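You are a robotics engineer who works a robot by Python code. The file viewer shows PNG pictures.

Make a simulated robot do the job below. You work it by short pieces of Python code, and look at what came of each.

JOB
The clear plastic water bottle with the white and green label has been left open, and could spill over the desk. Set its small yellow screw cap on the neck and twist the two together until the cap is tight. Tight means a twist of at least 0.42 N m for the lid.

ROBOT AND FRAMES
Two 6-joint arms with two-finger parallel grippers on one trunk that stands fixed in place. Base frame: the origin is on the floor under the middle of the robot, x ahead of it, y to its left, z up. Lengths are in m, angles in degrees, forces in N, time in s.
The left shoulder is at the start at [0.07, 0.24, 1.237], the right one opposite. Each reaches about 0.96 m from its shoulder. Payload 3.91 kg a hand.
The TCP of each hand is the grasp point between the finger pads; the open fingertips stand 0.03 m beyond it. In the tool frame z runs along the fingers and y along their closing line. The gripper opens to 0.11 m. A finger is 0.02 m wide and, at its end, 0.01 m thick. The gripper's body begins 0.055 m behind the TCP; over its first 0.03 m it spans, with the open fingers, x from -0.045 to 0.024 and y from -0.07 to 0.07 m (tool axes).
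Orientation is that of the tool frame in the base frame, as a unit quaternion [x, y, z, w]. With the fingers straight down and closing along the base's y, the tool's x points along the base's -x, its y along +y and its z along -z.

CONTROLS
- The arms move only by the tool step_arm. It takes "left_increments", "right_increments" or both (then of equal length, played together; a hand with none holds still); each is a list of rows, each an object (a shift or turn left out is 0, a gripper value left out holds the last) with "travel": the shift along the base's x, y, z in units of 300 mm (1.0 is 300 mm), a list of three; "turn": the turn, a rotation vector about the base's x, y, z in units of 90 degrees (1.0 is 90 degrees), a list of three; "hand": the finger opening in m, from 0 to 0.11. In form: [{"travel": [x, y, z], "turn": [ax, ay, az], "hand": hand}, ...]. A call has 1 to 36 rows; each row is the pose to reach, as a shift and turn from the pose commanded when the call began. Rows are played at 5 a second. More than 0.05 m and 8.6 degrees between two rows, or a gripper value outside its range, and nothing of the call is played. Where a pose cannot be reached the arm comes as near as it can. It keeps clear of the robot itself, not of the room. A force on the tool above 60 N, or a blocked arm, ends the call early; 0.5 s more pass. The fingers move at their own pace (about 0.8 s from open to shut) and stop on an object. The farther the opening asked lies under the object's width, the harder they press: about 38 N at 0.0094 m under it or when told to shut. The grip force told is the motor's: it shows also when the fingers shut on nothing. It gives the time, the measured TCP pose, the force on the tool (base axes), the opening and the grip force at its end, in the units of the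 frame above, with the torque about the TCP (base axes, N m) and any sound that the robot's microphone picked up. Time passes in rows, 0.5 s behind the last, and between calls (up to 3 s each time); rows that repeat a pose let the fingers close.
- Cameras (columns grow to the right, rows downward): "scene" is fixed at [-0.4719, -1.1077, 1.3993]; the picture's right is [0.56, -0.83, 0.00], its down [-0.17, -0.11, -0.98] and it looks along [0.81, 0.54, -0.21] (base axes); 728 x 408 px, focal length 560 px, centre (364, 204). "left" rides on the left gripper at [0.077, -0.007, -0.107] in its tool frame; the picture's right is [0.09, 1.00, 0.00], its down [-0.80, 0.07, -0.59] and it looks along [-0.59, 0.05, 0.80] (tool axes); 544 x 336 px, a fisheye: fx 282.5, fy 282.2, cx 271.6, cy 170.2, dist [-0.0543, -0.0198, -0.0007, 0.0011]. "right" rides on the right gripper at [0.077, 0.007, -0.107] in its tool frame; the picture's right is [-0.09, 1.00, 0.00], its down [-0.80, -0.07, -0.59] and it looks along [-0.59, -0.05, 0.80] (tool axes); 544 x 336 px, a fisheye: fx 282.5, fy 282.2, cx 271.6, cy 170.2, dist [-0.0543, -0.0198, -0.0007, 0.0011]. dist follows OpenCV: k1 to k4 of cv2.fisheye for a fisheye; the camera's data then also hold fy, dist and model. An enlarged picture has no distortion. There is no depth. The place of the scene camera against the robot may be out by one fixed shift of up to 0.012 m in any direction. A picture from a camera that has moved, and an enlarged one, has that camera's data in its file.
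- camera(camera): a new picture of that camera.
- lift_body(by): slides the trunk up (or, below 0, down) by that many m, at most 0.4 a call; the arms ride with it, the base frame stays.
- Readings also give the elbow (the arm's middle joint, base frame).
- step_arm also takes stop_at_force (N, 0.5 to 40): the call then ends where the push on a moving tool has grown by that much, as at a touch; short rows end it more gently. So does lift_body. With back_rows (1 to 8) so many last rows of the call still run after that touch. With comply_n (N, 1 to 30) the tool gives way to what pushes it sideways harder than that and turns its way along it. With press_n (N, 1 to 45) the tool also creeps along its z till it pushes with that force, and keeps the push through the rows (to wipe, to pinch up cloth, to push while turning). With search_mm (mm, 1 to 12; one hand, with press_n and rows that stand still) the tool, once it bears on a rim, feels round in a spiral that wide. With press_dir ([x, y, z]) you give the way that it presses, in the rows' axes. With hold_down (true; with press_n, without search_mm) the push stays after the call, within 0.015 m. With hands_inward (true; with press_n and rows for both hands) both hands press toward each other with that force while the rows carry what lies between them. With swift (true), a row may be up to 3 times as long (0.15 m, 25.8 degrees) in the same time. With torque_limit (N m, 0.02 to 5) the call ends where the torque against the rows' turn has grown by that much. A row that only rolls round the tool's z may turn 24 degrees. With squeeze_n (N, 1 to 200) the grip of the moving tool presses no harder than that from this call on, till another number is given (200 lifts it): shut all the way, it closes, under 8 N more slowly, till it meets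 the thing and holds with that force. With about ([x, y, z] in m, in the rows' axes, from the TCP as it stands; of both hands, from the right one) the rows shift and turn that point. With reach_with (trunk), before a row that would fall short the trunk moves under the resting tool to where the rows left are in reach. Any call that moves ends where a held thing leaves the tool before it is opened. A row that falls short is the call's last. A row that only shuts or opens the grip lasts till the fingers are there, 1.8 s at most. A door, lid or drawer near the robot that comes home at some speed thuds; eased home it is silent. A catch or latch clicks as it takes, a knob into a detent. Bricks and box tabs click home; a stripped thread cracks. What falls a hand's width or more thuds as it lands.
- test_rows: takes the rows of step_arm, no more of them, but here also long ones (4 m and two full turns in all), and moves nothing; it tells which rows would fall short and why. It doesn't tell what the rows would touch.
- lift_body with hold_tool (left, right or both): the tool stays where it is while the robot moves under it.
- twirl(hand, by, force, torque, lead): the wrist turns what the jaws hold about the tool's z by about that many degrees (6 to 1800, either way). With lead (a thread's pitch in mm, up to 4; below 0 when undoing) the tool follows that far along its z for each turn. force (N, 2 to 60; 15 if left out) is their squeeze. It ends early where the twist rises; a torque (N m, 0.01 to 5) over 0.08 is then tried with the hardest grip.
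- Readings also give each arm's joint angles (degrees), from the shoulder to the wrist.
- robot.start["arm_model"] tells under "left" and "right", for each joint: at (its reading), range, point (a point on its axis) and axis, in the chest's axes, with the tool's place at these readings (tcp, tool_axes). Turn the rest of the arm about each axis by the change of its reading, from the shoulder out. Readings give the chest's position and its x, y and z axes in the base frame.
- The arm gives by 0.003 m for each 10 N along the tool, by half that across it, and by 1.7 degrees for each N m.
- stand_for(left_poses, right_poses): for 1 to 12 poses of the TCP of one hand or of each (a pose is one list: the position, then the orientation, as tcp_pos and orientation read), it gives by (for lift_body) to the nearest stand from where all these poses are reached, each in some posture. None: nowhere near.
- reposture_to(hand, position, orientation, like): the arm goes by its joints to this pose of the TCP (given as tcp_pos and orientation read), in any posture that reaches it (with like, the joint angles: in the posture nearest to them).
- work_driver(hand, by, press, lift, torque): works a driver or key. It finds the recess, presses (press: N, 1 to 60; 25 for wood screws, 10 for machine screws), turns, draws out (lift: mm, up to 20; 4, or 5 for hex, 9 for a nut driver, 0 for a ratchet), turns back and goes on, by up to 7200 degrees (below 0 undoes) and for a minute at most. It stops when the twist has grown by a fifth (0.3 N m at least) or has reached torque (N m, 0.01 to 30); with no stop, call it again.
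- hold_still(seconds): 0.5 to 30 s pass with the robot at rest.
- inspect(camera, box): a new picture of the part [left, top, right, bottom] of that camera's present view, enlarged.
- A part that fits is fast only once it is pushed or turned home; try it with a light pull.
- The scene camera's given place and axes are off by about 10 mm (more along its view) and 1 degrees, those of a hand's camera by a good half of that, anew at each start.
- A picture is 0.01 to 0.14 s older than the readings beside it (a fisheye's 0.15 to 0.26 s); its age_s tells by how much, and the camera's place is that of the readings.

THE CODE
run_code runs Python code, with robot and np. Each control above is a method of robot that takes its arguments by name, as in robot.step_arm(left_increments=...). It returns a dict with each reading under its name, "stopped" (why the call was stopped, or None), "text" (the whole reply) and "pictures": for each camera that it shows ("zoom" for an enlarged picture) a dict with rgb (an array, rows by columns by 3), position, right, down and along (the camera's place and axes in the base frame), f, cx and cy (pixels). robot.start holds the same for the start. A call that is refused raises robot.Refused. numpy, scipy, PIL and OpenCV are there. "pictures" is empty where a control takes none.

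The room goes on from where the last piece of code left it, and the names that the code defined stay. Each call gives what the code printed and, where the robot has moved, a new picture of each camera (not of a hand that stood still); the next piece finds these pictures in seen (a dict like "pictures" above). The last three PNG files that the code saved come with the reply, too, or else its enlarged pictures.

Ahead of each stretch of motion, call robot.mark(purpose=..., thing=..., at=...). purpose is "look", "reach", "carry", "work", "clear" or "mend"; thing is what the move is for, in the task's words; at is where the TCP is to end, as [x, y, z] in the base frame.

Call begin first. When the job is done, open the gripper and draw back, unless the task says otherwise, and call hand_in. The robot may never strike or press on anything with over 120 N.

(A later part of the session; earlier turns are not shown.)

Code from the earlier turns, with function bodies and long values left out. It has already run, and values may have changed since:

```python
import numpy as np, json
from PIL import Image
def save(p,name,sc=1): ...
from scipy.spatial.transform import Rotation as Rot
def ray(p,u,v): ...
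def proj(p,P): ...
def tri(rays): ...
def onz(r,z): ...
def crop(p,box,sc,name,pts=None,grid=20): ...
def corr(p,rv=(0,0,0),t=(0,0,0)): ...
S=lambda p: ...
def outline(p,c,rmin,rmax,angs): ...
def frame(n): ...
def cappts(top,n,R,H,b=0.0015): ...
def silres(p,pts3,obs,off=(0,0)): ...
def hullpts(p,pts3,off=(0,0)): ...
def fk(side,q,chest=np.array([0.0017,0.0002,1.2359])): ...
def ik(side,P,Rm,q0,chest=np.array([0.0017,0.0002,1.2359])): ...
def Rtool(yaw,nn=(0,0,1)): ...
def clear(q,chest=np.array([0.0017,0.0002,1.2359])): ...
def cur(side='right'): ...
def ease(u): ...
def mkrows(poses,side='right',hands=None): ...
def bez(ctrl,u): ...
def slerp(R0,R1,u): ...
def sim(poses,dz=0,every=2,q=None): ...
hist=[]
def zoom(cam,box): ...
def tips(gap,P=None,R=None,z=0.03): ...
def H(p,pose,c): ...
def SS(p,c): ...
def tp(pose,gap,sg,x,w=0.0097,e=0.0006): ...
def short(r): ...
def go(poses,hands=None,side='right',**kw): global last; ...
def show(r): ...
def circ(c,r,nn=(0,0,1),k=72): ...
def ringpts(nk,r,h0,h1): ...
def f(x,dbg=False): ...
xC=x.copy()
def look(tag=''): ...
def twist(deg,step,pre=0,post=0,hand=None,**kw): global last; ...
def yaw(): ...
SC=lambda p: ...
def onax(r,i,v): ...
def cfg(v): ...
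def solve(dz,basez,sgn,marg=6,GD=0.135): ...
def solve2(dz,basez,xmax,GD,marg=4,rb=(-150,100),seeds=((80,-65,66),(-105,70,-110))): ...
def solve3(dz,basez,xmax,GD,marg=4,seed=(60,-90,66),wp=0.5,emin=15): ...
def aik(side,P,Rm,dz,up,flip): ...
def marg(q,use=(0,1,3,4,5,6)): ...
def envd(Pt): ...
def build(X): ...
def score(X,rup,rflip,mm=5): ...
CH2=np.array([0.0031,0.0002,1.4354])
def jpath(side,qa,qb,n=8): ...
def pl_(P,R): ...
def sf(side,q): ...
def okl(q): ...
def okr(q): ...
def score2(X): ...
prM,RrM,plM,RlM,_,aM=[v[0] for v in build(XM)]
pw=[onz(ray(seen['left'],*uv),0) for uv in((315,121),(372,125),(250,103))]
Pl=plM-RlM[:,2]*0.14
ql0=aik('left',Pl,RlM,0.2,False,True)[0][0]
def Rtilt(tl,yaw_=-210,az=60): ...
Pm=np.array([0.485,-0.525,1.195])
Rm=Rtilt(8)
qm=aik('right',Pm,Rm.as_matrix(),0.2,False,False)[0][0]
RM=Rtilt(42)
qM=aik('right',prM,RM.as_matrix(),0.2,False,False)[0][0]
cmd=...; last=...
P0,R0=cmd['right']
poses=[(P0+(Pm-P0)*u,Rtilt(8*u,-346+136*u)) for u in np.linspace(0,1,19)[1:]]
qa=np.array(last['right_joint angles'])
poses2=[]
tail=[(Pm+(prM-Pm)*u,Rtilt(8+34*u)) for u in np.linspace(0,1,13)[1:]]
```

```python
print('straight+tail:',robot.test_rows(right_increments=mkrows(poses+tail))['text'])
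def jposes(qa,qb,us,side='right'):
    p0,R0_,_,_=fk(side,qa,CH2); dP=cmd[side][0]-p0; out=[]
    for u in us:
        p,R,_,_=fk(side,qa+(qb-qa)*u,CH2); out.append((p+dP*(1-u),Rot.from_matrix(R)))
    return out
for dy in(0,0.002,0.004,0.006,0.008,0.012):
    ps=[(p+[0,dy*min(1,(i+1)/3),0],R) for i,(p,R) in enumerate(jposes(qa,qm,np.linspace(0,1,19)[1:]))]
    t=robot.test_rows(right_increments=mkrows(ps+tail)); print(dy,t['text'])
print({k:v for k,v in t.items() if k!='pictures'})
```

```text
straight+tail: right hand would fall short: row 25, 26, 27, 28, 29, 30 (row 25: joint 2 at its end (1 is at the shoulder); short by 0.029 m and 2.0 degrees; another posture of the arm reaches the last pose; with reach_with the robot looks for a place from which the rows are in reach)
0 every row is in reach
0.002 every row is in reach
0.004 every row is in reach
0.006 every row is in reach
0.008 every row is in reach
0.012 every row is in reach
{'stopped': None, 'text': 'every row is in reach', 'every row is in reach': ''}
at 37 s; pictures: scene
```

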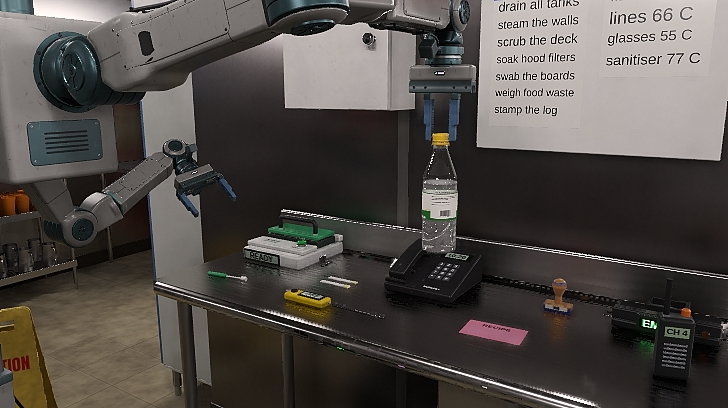

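```python
Pm=np.array([0.485,-0.525,1.205]); Rm=Rtilt(9); qm=aik('right',Pm,Rm.as_matrix(),0.2,False,False)[0][0]
def trap(n,k=3):
    v=np.minimum(1,np.minimum(np.arange(1,n+1),np.arange(n,0,-1))/(k+1)); return np.cumsum(v)/v.sum()
ps=[(p+[0,0.001*min(1,(i+1)/3),0],R) for i,(p,R) in enumerate(jposes(qa,qm,trap(21)))]
def tailpose(u): return (Pm+(prM-Pm)*u+[0,0,0.010*np.sin(np.pi*u)],Rtilt(9+33*u+5*np.sin(np.pi*u)))
tail=[tailpose(u) for u in trap(20,5)]
for u in np.linspace(0,1,9):
    P,R=tailpose(u); q=aik('right',P,R.as_matrix(),0.2,False,False)[0][0]; b=circ(P+R.apply([0,0,.233]),.028,R.apply([0,0,-1])); print(q.round(0),round(float(envd(b).min()),3))
t=robot.test_rows(right_increments=mkrows(ps+tail[1::2]))['text']; print(t)
assert t=='every row is in reach'
robot.mark(purpose='carry',thing='water bottle, by its cap, to the other hand',at=[float(v) for v in prM])
r=go(ps)
```

```text
[  15.   65.    0.  104. -104.  104.   45.] 0.07
[  15.   61.    0.  109. -103.  102.   51.] 0.065
[  15.   56.    0.  113. -104.  100.   56.] 0.044
[  16.   48.    0.  117. -107.  100.   59.] 0.043
[  16.   39.    0.  120. -112.  102.   61.] 0.043
[  16.   28.    0.  122. -120.  105.   61.] 0.065
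[  16.   16.    0.  123. -129.  107.   58.] 0.061
[  15.    5.    0.  122. -139.  109.   53.] 0.054
[  13.   -7.    0.  121. -150.  108.   47.] 0.046
every row is in reach
clock: 42.1
right_tcp_pos: [0.484, -0.522, 1.2072]
right_orientation: [0.963, -0.257, 0.018, -0.08]
right_force: [0.2, 0.3, -3.9]
right_ft_torque: [-0.1, 0.05, -0.01]
right_finger_gap: 0.0301
right_finger_force: 37.7
right_joint angles: [-25.7, 113.8, 0.0, 105.0, -65.5, 52.8, 41.3]
right joints allow a turn about the tool's z of: [130.0, -210.0]
at 42 s; pictures: scene, right
```

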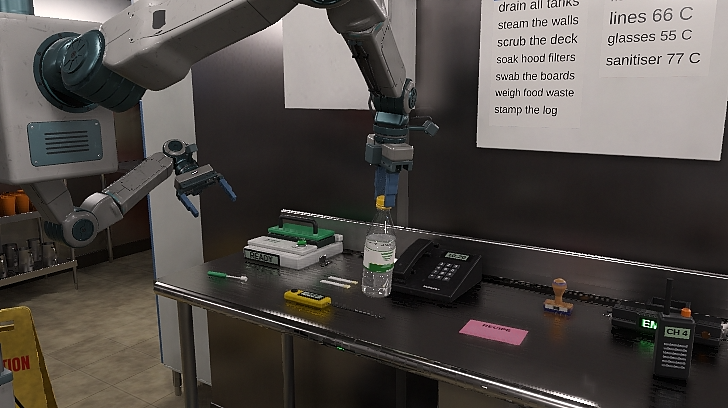

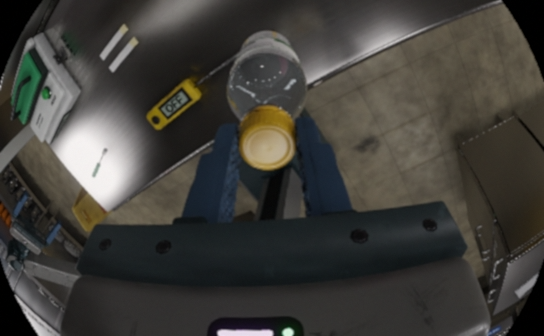

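```python
qa=np.array(last['right_joint angles'])
for u in(0.1,0.2,0.3,0.45):
    P,R=tailpose(u); q=aik('right',P,R.as_matrix(),0.2,False,False)[0][0]; print(u,q.round(0)); jpath('right',qa,q,5)
print(robot.test_rows(right_increments=mkrows(tail))['text'])
zt=zoom('scene',[340,180,430,305]); crop(zt,(200,0,520,408),2.2,'z1.png',grid=50)
```

```text
0.1 [  15.   62.    0.  108. -103.  102.   50.]
   0.0 [ 0.481 -0.52   1.21 ] z [ 0.08  0.14 -0.99] tilt 9 elb [ 0.16 -0.61  1.58]
   0.2 [ 0.465 -0.532  1.211] z [ 0.08  0.17 -0.98] tilt 11 elb [ 0.12 -0.64  1.52]
   0.4 [ 0.457 -0.533  1.207] z [ 0.09  0.18 -0.98] tilt 12 elb [ 0.09 -0.65  1.46]
   0.6 [ 0.459 -0.525  1.201] z [ 0.09  0.2  -0.98] tilt 13 elb [ 0.09 -0.65  1.38]
   0.8 [ 0.47  -0.508  1.198] z [ 0.11  0.2  -0.97] tilt 13 elb [ 0.11 -0.63  1.32]
   1.0 [ 0.489 -0.482  1.202] z [ 0.12  0.21 -0.97] tilt 14 elb [ 0.14 -0.6   1.26]
0.2 [  15.   58.    0.  111. -103.  101.   54.]
   0.0 [ 0.481 -0.52   1.21 ] z [ 0.08  0.14 -0.99] tilt 9 elb [ 0.16 -0.61  1.58]
   0.2 [ 0.462 -0.525  1.207] z [ 0.08  0.18 -0.98] tilt 12 elb [ 0.12 -0.64  1.52]
   0.4 [ 0.454 -0.518  1.2  ] z [ 0.09  0.22 -0.97] tilt 14 elb [ 0.09 -0.65  1.44]
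   0.6 [ 0.458 -0.501  1.193] z [ 0.11  0.24 -0.96] tilt 16 elb [ 0.09 -0.64  1.37]
   0.8 [ 0.471 -0.475  1.191] z [ 0.13  0.26 -0.96] tilt 17 elb [ 0.11 -0.62  1.29]
   1.0 [ 0.492 -0.44   1.199] z [ 0.16  0.28 -0.95] tilt 19 elb [ 0.15 -0.59  1.23]
0.3 [  15.   53.    0.  115. -105.  100.   57.]
   0.0 [ 0.481 -0.52   1.21 ] z [ 0.08  0.14 -0.99] tilt 9 elb [ 0.16 -0.61  1.58]
   0.2 [ 0.46  -0.519  1.202] z [ 0.08  0.2  -0.98] tilt 13 elb [ 0.12 -0.64  1.51]
   0.4 [ 0.452 -0.505  1.191] z [ 0.1   0.25 -0.96] tilt 16 elb [ 0.09 -0.65  1.43]
   0.6 [ 0.457 -0.478  1.183] z [ 0.12  0.29 -0.95] tilt 18 elb [ 0.09 -0.64  1.35]
   0.8 [ 0.473 -0.442  1.183] z [ 0.15  0.32 -0.94] tilt 21 elb [ 0.11 -0.61  1.27]
   1.0 [ 0.496 -0.397  1.194] z [ 0.2   0.34 -0.92] tilt 23 elb [ 0.16 -0.57  1.2 ]
0.45 [  16.   43.    0.  119. -110.  101.   61.]
   0.0 [ 0.481 -0.52   1.21 ] z [ 0.08  0.14 -0.99] tilt 9 elb [ 0.16 -0.61  1.58]
   0.2 [ 0.455 -0.513  1.193] z [ 0.08  0.22 -0.97] tilt 14 elb [ 0.11 -0.64  1.5 ]
   0.4 [ 0.447 -0.487  1.175] z [ 0.1   0.29 -0.95] tilt 18 elb [ 0.09 -0.65  1.4 ]
   0.6 [ 0.455 -0.446  1.164] z [ 0.14  0.34 -0.93] tilt 22 elb [ 0.09 -0.63  1.3 ]
   0.8 [ 0.475 -0.394  1.166] z [ 0.18  0.38 -0.91] tilt 25 elb [ 0.12 -0.58  1.22]
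   1.0 [ 0.501 -0.333  1.186] z [ 0.24  0.42 -0.88] tilt 29 elb [ 0.17 -0.52  1.15]
right hand would fall short: row 12, 13, 14, 15, 16, 17, 18, 19, 20 (row 12: joint 2 at its end (1 is at the shoulder); short by 0.028 m and 2.0 degrees; another posture of the arm reaches the last pose; with reach_with the robot looks for a place from which the rows are in reach)
at 42 s; pictures: scene, z1.png
```

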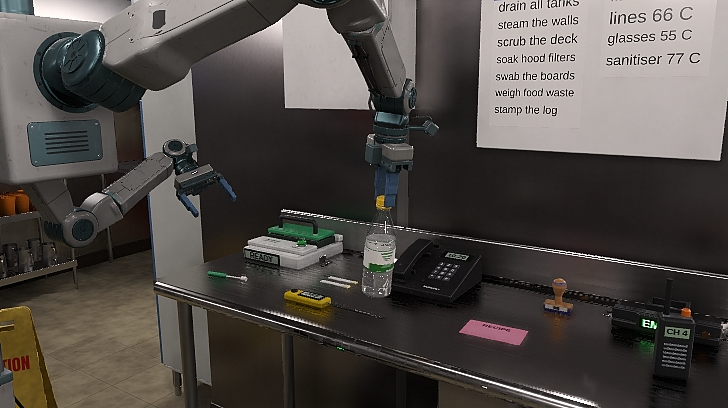

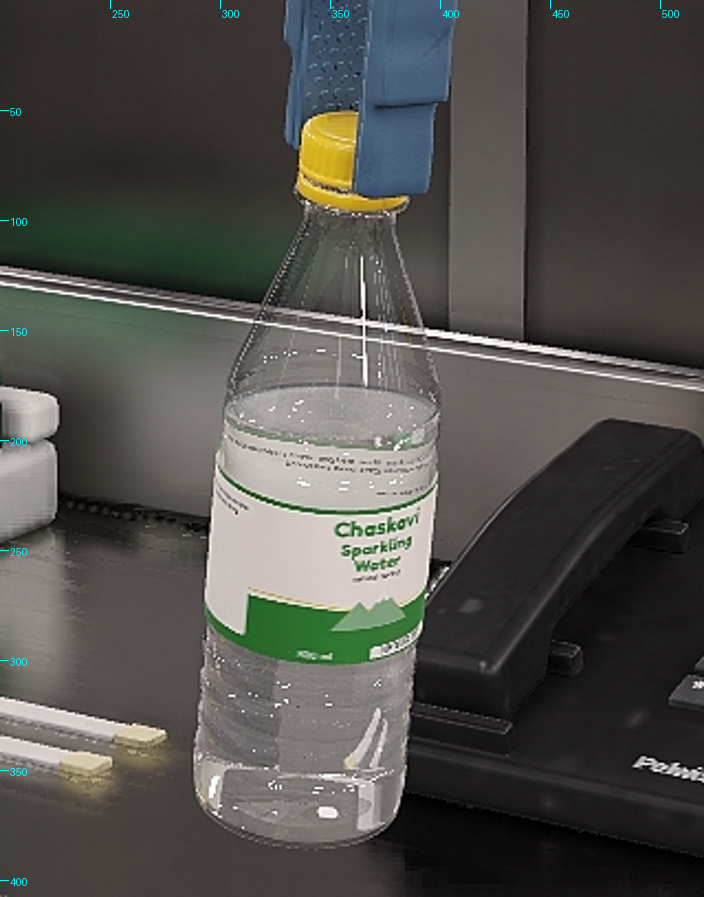

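```python
robot.mark(purpose='carry',thing='water bottle, by its cap, to the other hand',at=[float(v) for v in prM])
def repo(side,P,R,q):
    global last,cmd
    try:
        r=robot.reposture_to(hand=side,position=[float(v) for v in P],orientation=[float(v) for v in R.as_quat()],like=[float(v) for v in q])
        last=r; hist.append(r); show(r); cmd={'right':cur('right'),'left':cur('left')}; return True
    except robot.Refused as e: print('refused',e); return False
for u,up in((0.3,0.01),(0.12,0.02)):
    P,R=tailpose(u); P=P+[0,0,up]; q=aik('right',P,R.as_matrix(),0.2,False,False)[0][0]; print(u,P,q.round(0))
    if repo('right',P,R,q): u0=u; break
```

```text
0.3 [ 0.4955     -0.3975      1.20359017] [  17.   53.    0.  115. -104.  101.   58.]
clock: 46.0
right_tcp_pos: [0.4957, -0.3968, 1.2052]
right_orientation: [0.947, -0.253, 0.05, -0.191]
right_force: [-0.2, 0.8, -3.8]
right_ft_torque: [-0.24, 0.15, -0.02]
right_finger_gap: 0.0301
right_finger_force: 37.4
right_joint angles: [16.4, 53.7, 0.0, 115.6, -103.3, 101.0, 58.3]
at 46 s; pictures: scene, right
```

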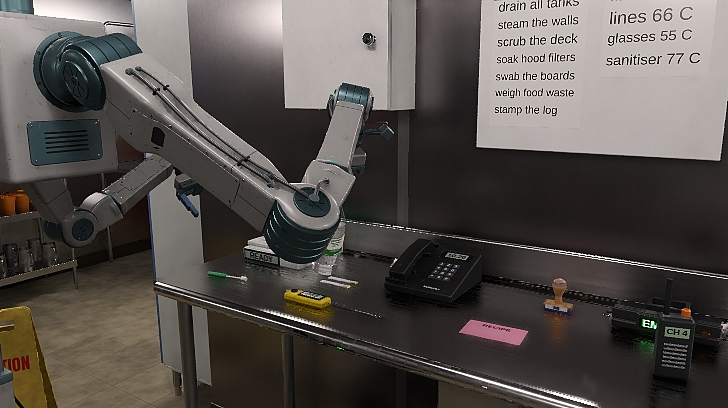

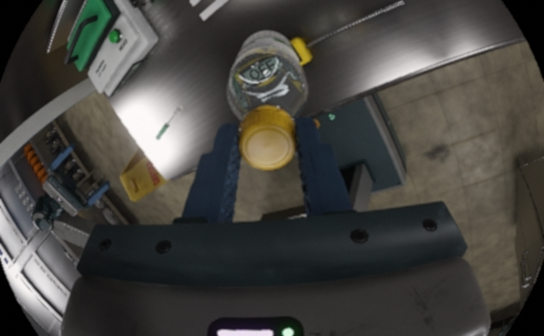

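```python
def go2(rp,lp,rh=None,lh=None,**kw):
    global last
    r=robot.step_arm(right_increments=mkrows(rp,'right',rh),left_increments=mkrows(lp,'left',lh),**kw); last=r; hist.append(r); print(r['text'])
    if r['stopped']: cmd['right']=cur('right'); cmd['left']=cur('left')
    else: cmd['right']=rp[-1]; cmd['left']=lp[-1]
    return r
us=trap(16,4); dP=cmd['right'][0]-tailpose(u0)[0]
rp=[(tailpose(u0+(1-u0)*w)[0]+dP*(1-w),tailpose(u0+(1-u0)*w)[1]) for w in us]
RL=Rot.from_matrix(RlM); Pl0,Rl0=cmd['left']; Plpre=plM-RlM[:,2]*0.085
lp=[(Pl0+(Plpre-Pl0)*w,slerp(Rl0,RL,w)) for w in us]
t=robot.test_rows(right_increments=mkrows(rp+[rp[-1]]),left_increments=mkrows(lp+[(plM,RL)],'left'))['text']; print(t)
assert t=='every row is in reach'
robot.mark(purpose='carry',thing='water bottle, by its cap, to the other hand',at=[float(v) for v in prM])
r=go2(rp,lp)
```

```text
every row is in reach
clock: 50.5
left_tcp_pos: [0.5823, 0.0739, 1.0692]
left_orientation: [-0.513, 0.741, -0.344, -0.264]
left_force: [-0.1, -0.6, -0.7]
left_ft_torque: [-0.01, 0.03, 0.0]
left_finger_gap: 0.11
left_finger_force: 0.0
left_joint angles: [22.7, -2.5, 0.0, 90.3, 51.8, -106.0, 88.9]
left_elbow: [0.2472, 0.222, 1.068]
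right_tcp_pos: [0.5201, -0.0994, 1.1383]
right_orientation: [0.901, -0.244, 0.093, -0.346]
right_force: [0.0, 0.3, -4.0]
right_ft_torque: [-0.36, 0.25, -0.02]
right_finger_gap: 0.0301
right_finger_force: 37.5
right_joint angles: [12.9, -7.2, 0.0, 121.5, -150.2, 108.1, 46.6]
right_elbow: [0.1789, -0.1866, 1.0481]
left joints allow a turn about the tool's z of: [260.0, -80.0]
right joints allow a turn about the tool's z of: [120.0, -210.0]
trunk travel left (down, up): [-0.932, 0.008]
chest position: [0.005, 0.0002, 1.4364]
chest axes: [[1.0, 0.0, -0.0032], [0.0, 1.0, 0.0001], [0.0032, -0.0001, 1.0]]
at 50 s; pictures: scene, right, left
```

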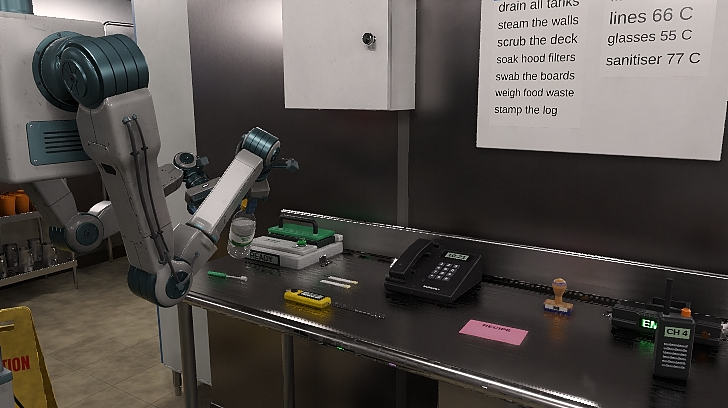

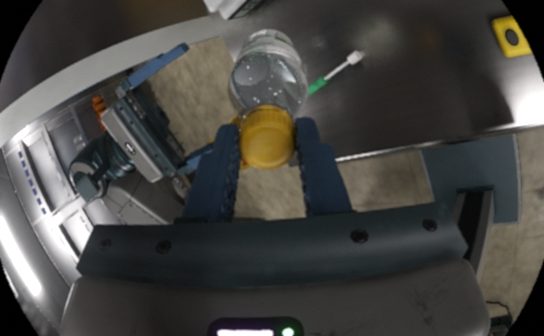

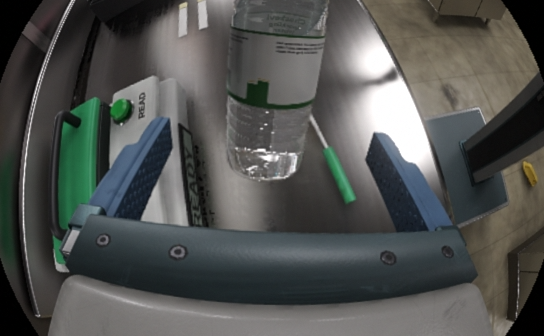

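```python
Pr_,Rr_=cur(); Plc,Rlc=cur('left')
Lz=zoom('left',[140,0,410,240]); Rz=zoom('right',[190,15,350,175]); Sz=zoom('scene',[180,150,310,275])
a=Rr_.apply([0,0,1])
def body(P,a,r=0.0305): return np.concatenate([circ(P+a*d,r,-a,120) for d in(0.10,0.13,0.16,0.19,0.222)])
crop(Lz,(0,0,544,544),1.8,'z1.png',[hullpts(Lz,body(Pr_,a)),proj(Lz,tips(.11,Plc,Rlc)),proj(Lz,[Pr_+a*d for d in np.arange(.08,.233,.005)])],grid=50)
hr=H(Rz,(Pr_,Rr_),xC[6:12])
crop(Rz,(0,0,544,544),1.8,'z2.png',[hullpts(hr,body(Pr_,a)),proj(hr,tips(.0301))],grid=50)
crop(Sz,(150,0,580,408),2.2,'z3.png',[hullpts(SC(Sz),body(Pr_,a))],grid=50)
```

```text
at 50 s; pictures: z1.png, z2.png, z3.png
```

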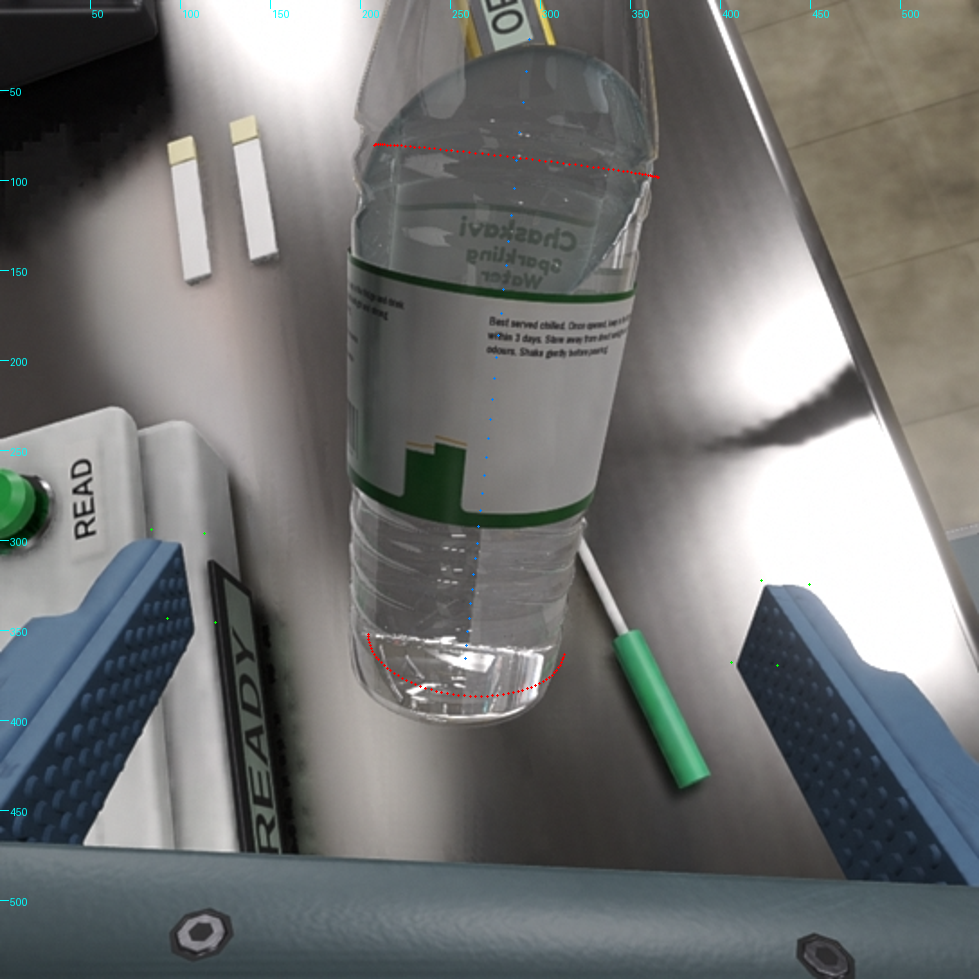

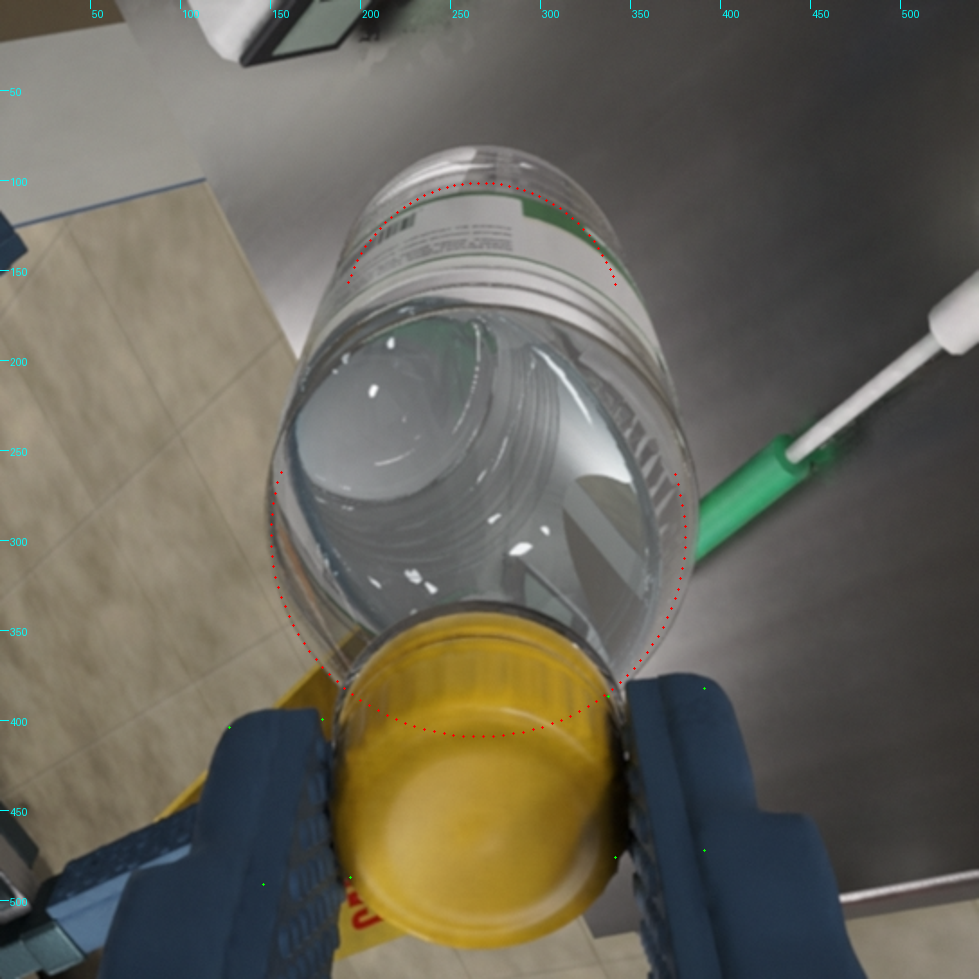

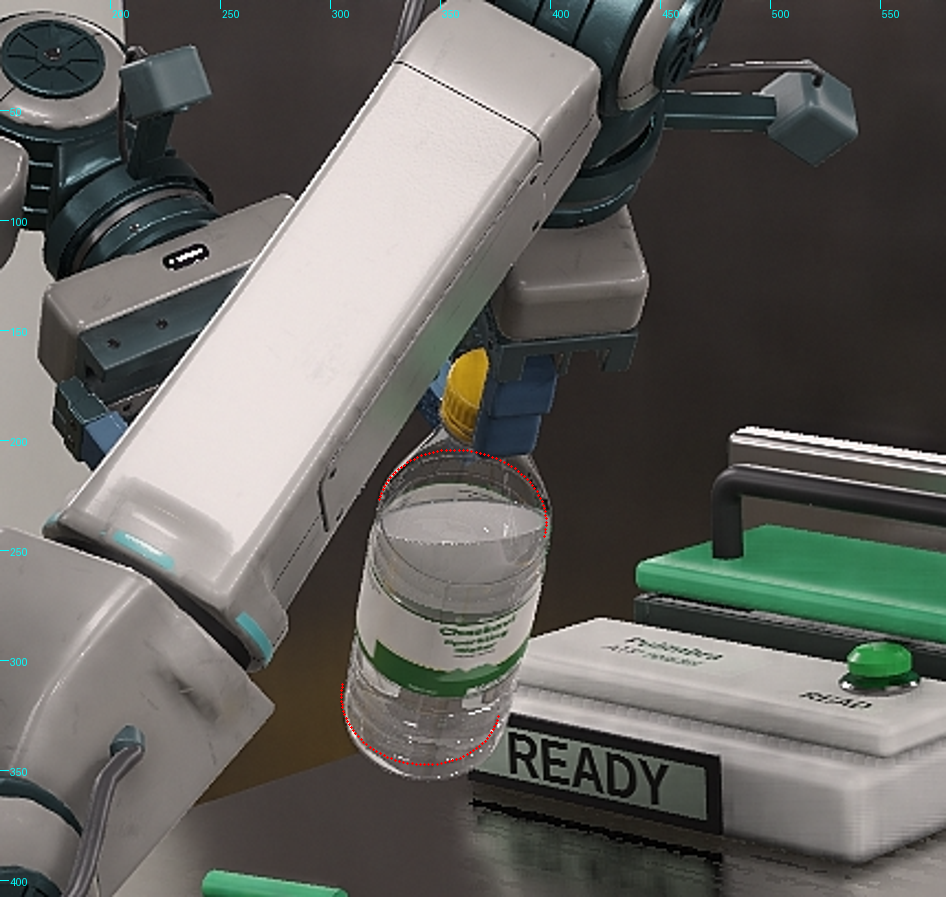

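```python
Pl0,Rl0=cmd['left']; biasL=Pl0-Plc
Pgl=Pr_+a*0.175-RlM[:,2]*0.008-RlM[:,1]*0.002
print(Pgl,plM,biasL)
robot.mark(purpose='reach',thing='water bottle',at=[float(v) for v in Pgl])
r=go([(Pl0+(Pgl+0.5*biasL-Pl0)*w,RL) for w in trap(7,3)],side='left'); print({k:r[k] for k in r if k.startswith('left')})
err=RL.inv().apply(cur('left')[0]-Pgl); print('err',err.round(4))
if not r['stopped'] and abs(err[1])<0.002 and np.linalg.norm(err)<0.005 and np.linalg.norm(r['left_force'])<2.5:
    r=go([cmd['left']]*3,hands=0.0,side='left',squeeze_n=28); print({k:r[k] for k in r if k.startswith('left')})
Rz=zoom('right',[210,70,330,190]); save(Rz,'z1.png',1.5)
```

```text
[0.58115619 0.00757288 1.01371706] [0.57882817 0.00765314 1.01494382] [-0.00050492  0.00008952 -0.00119317]
clock: 52.2
right_tcp_pos: [0.5204, -0.1014, 1.1377]
right_orientation: [0.901, -0.244, 0.093, -0.346]
right_force: [0.4, 0.2, -4.3]
right_ft_torque: [-0.4, 0.23, 0.01]
right_finger_gap: 0.0301
right_finger_force: 37.1
right_joint angles: [12.9, -7.1, 0.0, 121.5, -150.0, 108.1, 46.7]
{'left_tcp_pos': [0.5818, 0.0064, 1.0118], 'left_orientation': [-0.513, 0.741, -0.344, -0.264], 'left_force': [0.3, 0.0, -0.2], 'left_ft_torque': [0.01, 0.01, 0.01], 'left_finger_gap': 0.11, 'left_finger_force': 0.0, 'left_joint angles': [20.7, -10.3, 0.0, 83.0, 42.4, -99.6, 82.1], 'left_elbow': [0.2297, 0.1682, 1.066], "left joints allow a turn about the tool's z of": [250.0, -90.0]}
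err [-0.001  -0.0004  0.0021]
clock: 54.6
right_tcp_pos: [0.5204, -0.1013, 1.1379]
right_orientation: [0.901, -0.245, 0.095, -0.346]
right_force: [0.0, -1.0, -3.3]
right_mean force: [0.12, -0.16, -4.34]
right_ft_torque: [-0.39, 0.18, -0.09]
right_finger_gap: 0.0301
right_finger_force: 37.0
right_joint angles: [12.9, -7.2, 0.0, 121.6, -150.2, 108.1, 46.7]
{'left_tcp_pos': [0.5815, 0.0063, 1.0122], 'left_orientation': [-0.513, 0.741, -0.345, -0.263], 'left_force': [-1.9, 1.2, 0.7], 'left_mean force': [-0.27, 0.1, 0.12], 'left_ft_torque': [0.05, -0.04, -0.01], 'left_finger_gap': 0.0627, 'left_finger_force': 22.5, 'left_joint angles': [20.7, -10.4, 0.0, 83.1, 42.4, -99.5, 82.0], 'left_elbow': [0.2297, 0.1682, 1.066], "left joints allow a turn about the tool's z of": [250.0, -90.0]}
at 55 s; pictures: scene, left, z1.png
```

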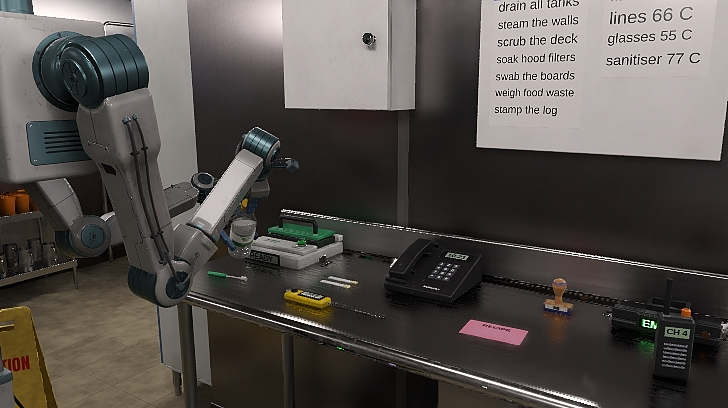

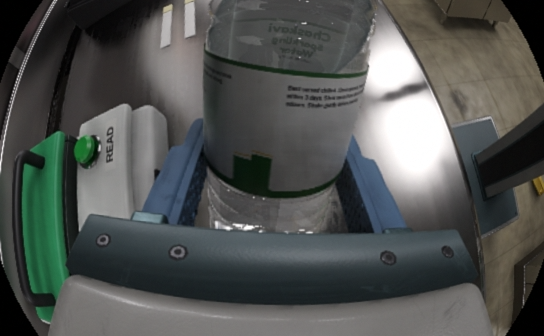

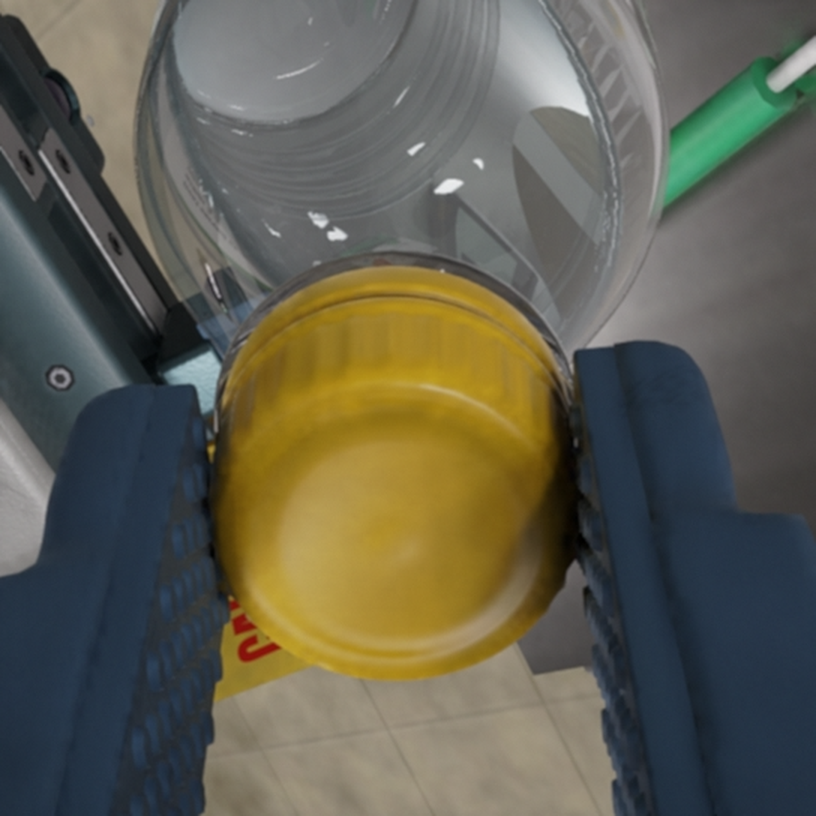

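```python
def tq(r):
    a=Rot.from_quat(r['right_orientation']).apply([0,0,1])
    pr=np.array(r['right_tcp_pos']); pl=np.array(r['left_tcp_pos']); fl=np.array(r.get('left_mean force',r['left_force']))
    print('twist: right',round(-np.dot(r['right_ft_torque'],a),3),'left',round(np.dot(np.array(r['left_ft_torque'])+np.cross(pl-pr,fl),a),3),'j7',r['right_joint angles'][6],'| left',r['left_force'],r['left_ft_torque'],r['left_finger_gap'],r['left_finger_force'])
def roll(deg,step,lead=0.0035,post=0,**kw):
    P0,R0=cmd['right']; a=R0.apply([0,0,1]); k=int(np.ceil(abs(deg)/step)); an=list(np.arange(1,k+1)*deg/k)+[deg]*post
    r=go([(P0+a*lead*t/360,R0*Rot.from_euler('z',t,degrees=True)) for t in an],**kw); tq(r); return r
tq(last); L0=robot.camera(camera='left')['pictures']['left']
robot.mark(purpose='work',thing='small yellow screw cap',at=[float(v) for v in cur()[0]+a*0.001])
r=roll(116,5,torque_limit=0.3)
def look2():
    Rz=zoom('right',[210,70,330,190]); save(Rz,'z1.png',1.5)
    Sz=zoom('scene',[222,182,282,222]); save(Sz,'z2.png',1.3)
    L1=robot.camera(camera='left')['pictures']['left']
    Image.fromarray(np.concatenate([np.asarray(L0['rgb'])[0:240,160:410],np.asarray(L1['rgb'])[0:240,160:410]],1).astype(np.uint8)).resize((1250,600),Image.LANCZOS).save('z3.png')
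look2()
```

```text
twist: right -0.038 left -0.001 j7 46.7 | left [-1.9, 1.2, 0.7] [0.05, -0.04, -0.01] 0.0627 22.5
clock: 55.6
right_tcp_pos: [0.5197, -0.1005, 1.1387]
right_orientation: [0.887, -0.292, 0.073, -0.35]
right_force: [0.6, -0.1, -3.5]
right_ft_torque: [-0.28, 0.46, -0.32]
right_finger_gap: 0.0301
right_finger_force: 36.9
right_joint angles: [13.1, -6.8, 0.0, 121.4, -149.7, 108.2, 53.1]
right joints allow a turn about the tool's z of: [120.0, -220.0]
stopped in row 3 (right hand): the torque grew by the amount asked; the commanded pose is now the measured one
twist: right -0.411 left -0.348 j7 53.1 | left [-0.3, -1.0, 0.0] [-0.05, -0.32, 0.2] 0.0618 20.7
at 56 s; pictures: scene, right, z1.png, z2.png, z3.png
```

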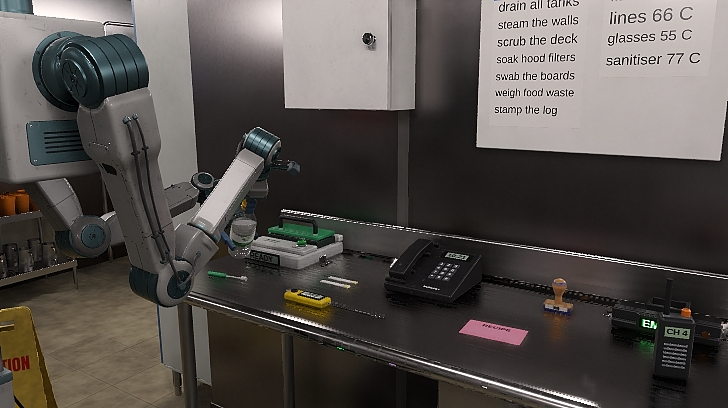

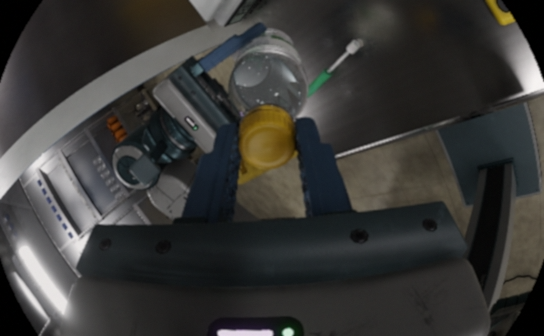

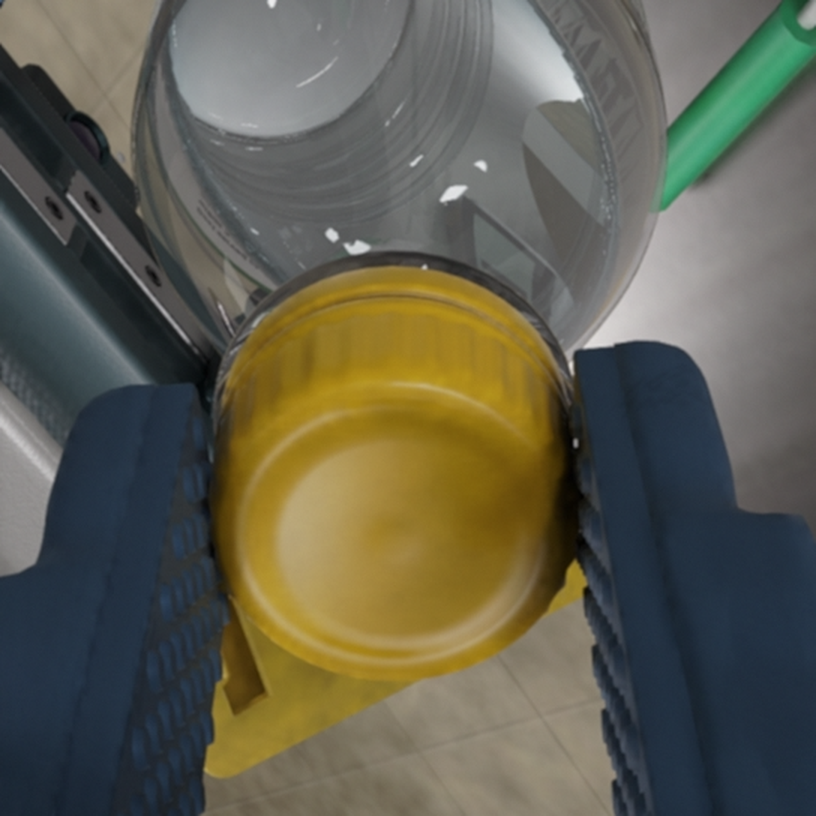

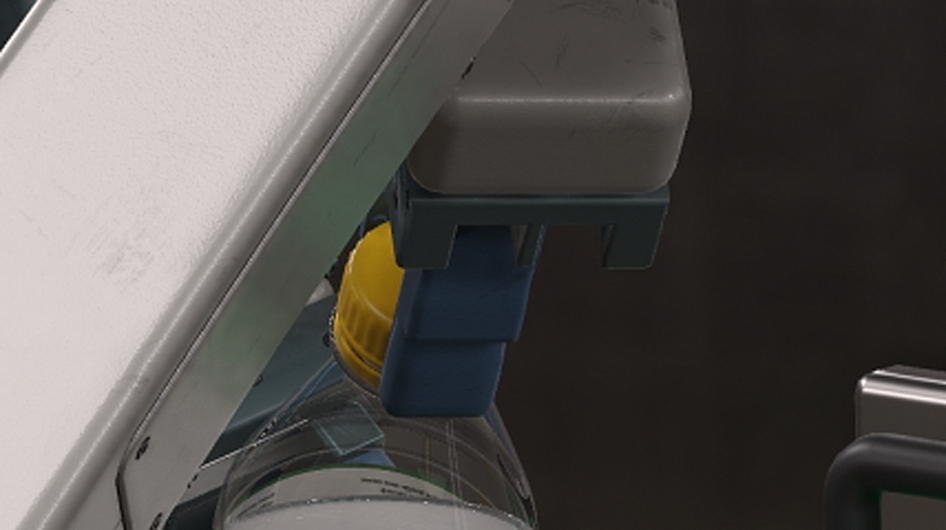

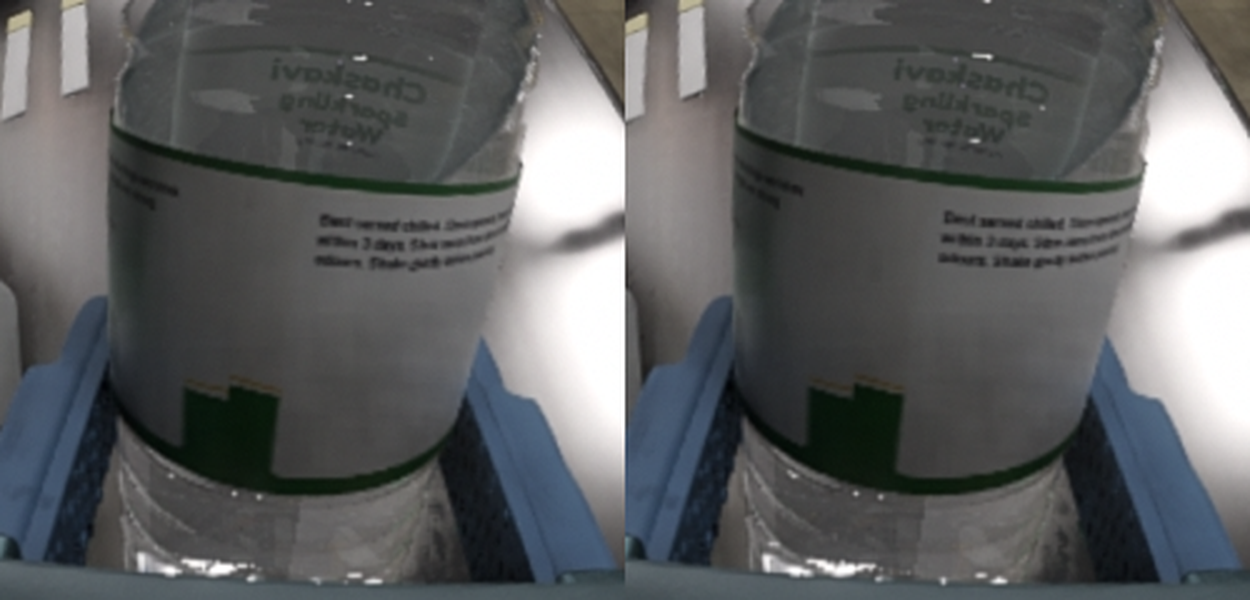

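```python
def tw(r):
    a=Rot.from_quat(r['right_orientation']).apply([0,0,1])
    return 0.5*(-np.dot(r['right_ft_torque'],a)+np.dot(r['left_ft_torque'],a))
robot.mark(purpose='work',thing='small yellow screw cap',at=[float(v) for v in cur()[0]])
r=roll(4,1.0)
print(tw(r))
```

```text
clock: 56.9
right_tcp_pos: [0.5194, -0.101, 1.1382]
right_orientation: [0.881, -0.308, 0.066, -0.353]
right_force: [-0.5, 0.5, -3.4]
right_ft_torque: [-0.54, 0.13, 0.31]
right_finger_gap: 0.0301
right_finger_force: 37.6
right_joint angles: [13.1, -6.6, 0.0, 121.4, -149.2, 108.1, 55.3]
right joints allow a turn about the tool's z of: [110.0, -220.0]
twist: right 0.335 left 0.358 j7 55.3 | left [-0.7, 0.7, 0.6] [0.18, 0.03, -0.39] 0.0619 21.0
0.35080440804408053
at 57 s; pictures: scene
```

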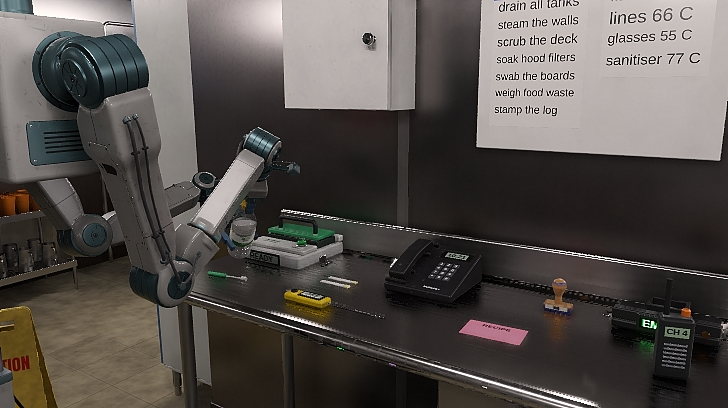

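```python
r=roll(2,1.0)
print(tw(r))
```

```text
clock: 57.5
right_tcp_pos: [0.521, -0.1027, 1.1381]
right_orientation: [0.875, -0.325, 0.06, -0.354]
right_force: [-0.4, 0.1, -4.1]
right_ft_torque: [-0.63, 0.11, 0.49]
right_finger_gap: 0.0301
right_finger_force: 37.3
right_joint angles: [13.0, -6.5, 0.0, 121.4, -149.2, 108.0, 57.5]
right joints allow a turn about the tool's z of: [110.0, -230.0]
twist: right 0.511 left 0.514 j7 57.5 | left [-0.2, 0.0, 0.7] [0.22, 0.07, -0.54] 0.0619 21.5
0.513024347958239
at 58 s; pictures: scene
```

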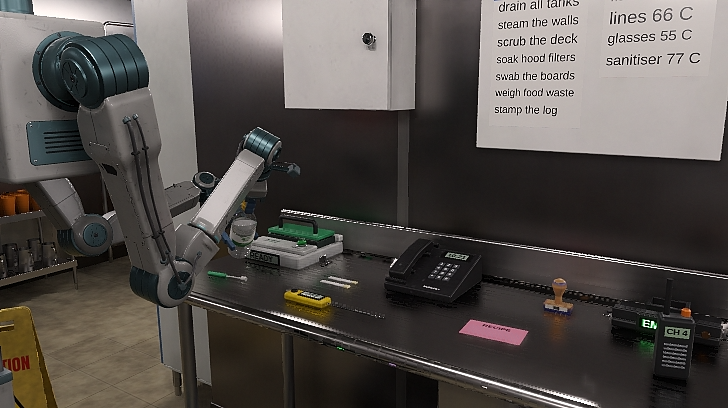

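```python
r=roll(1.5,0.75,post=1)
print(tw(r)); look2()
```

```text
clock: 58.2
right_tcp_pos: [0.5209, -0.1024, 1.1382]
right_orientation: [0.87, -0.338, 0.057, -0.356]
right_force: [0.7, -0.4, -4.5]
right_ft_torque: [-0.61, 0.08, 0.56]
right_finger_gap: 0.0301
right_finger_force: 37.5
right_joint angles: [12.9, -6.6, 0.0, 121.6, -149.3, 107.8, 59.1]
right joints allow a turn about the tool's z of: [110.0, -230.0]
twist: right 0.575 left 0.579 j7 59.1 | left [-0.9, 0.0, 0.9] [0.19, 0.12, -0.61] 0.0619 21.6
0.580475218478338
at 58 s; pictures: scene, z1.png, z2.png, z3.png
```

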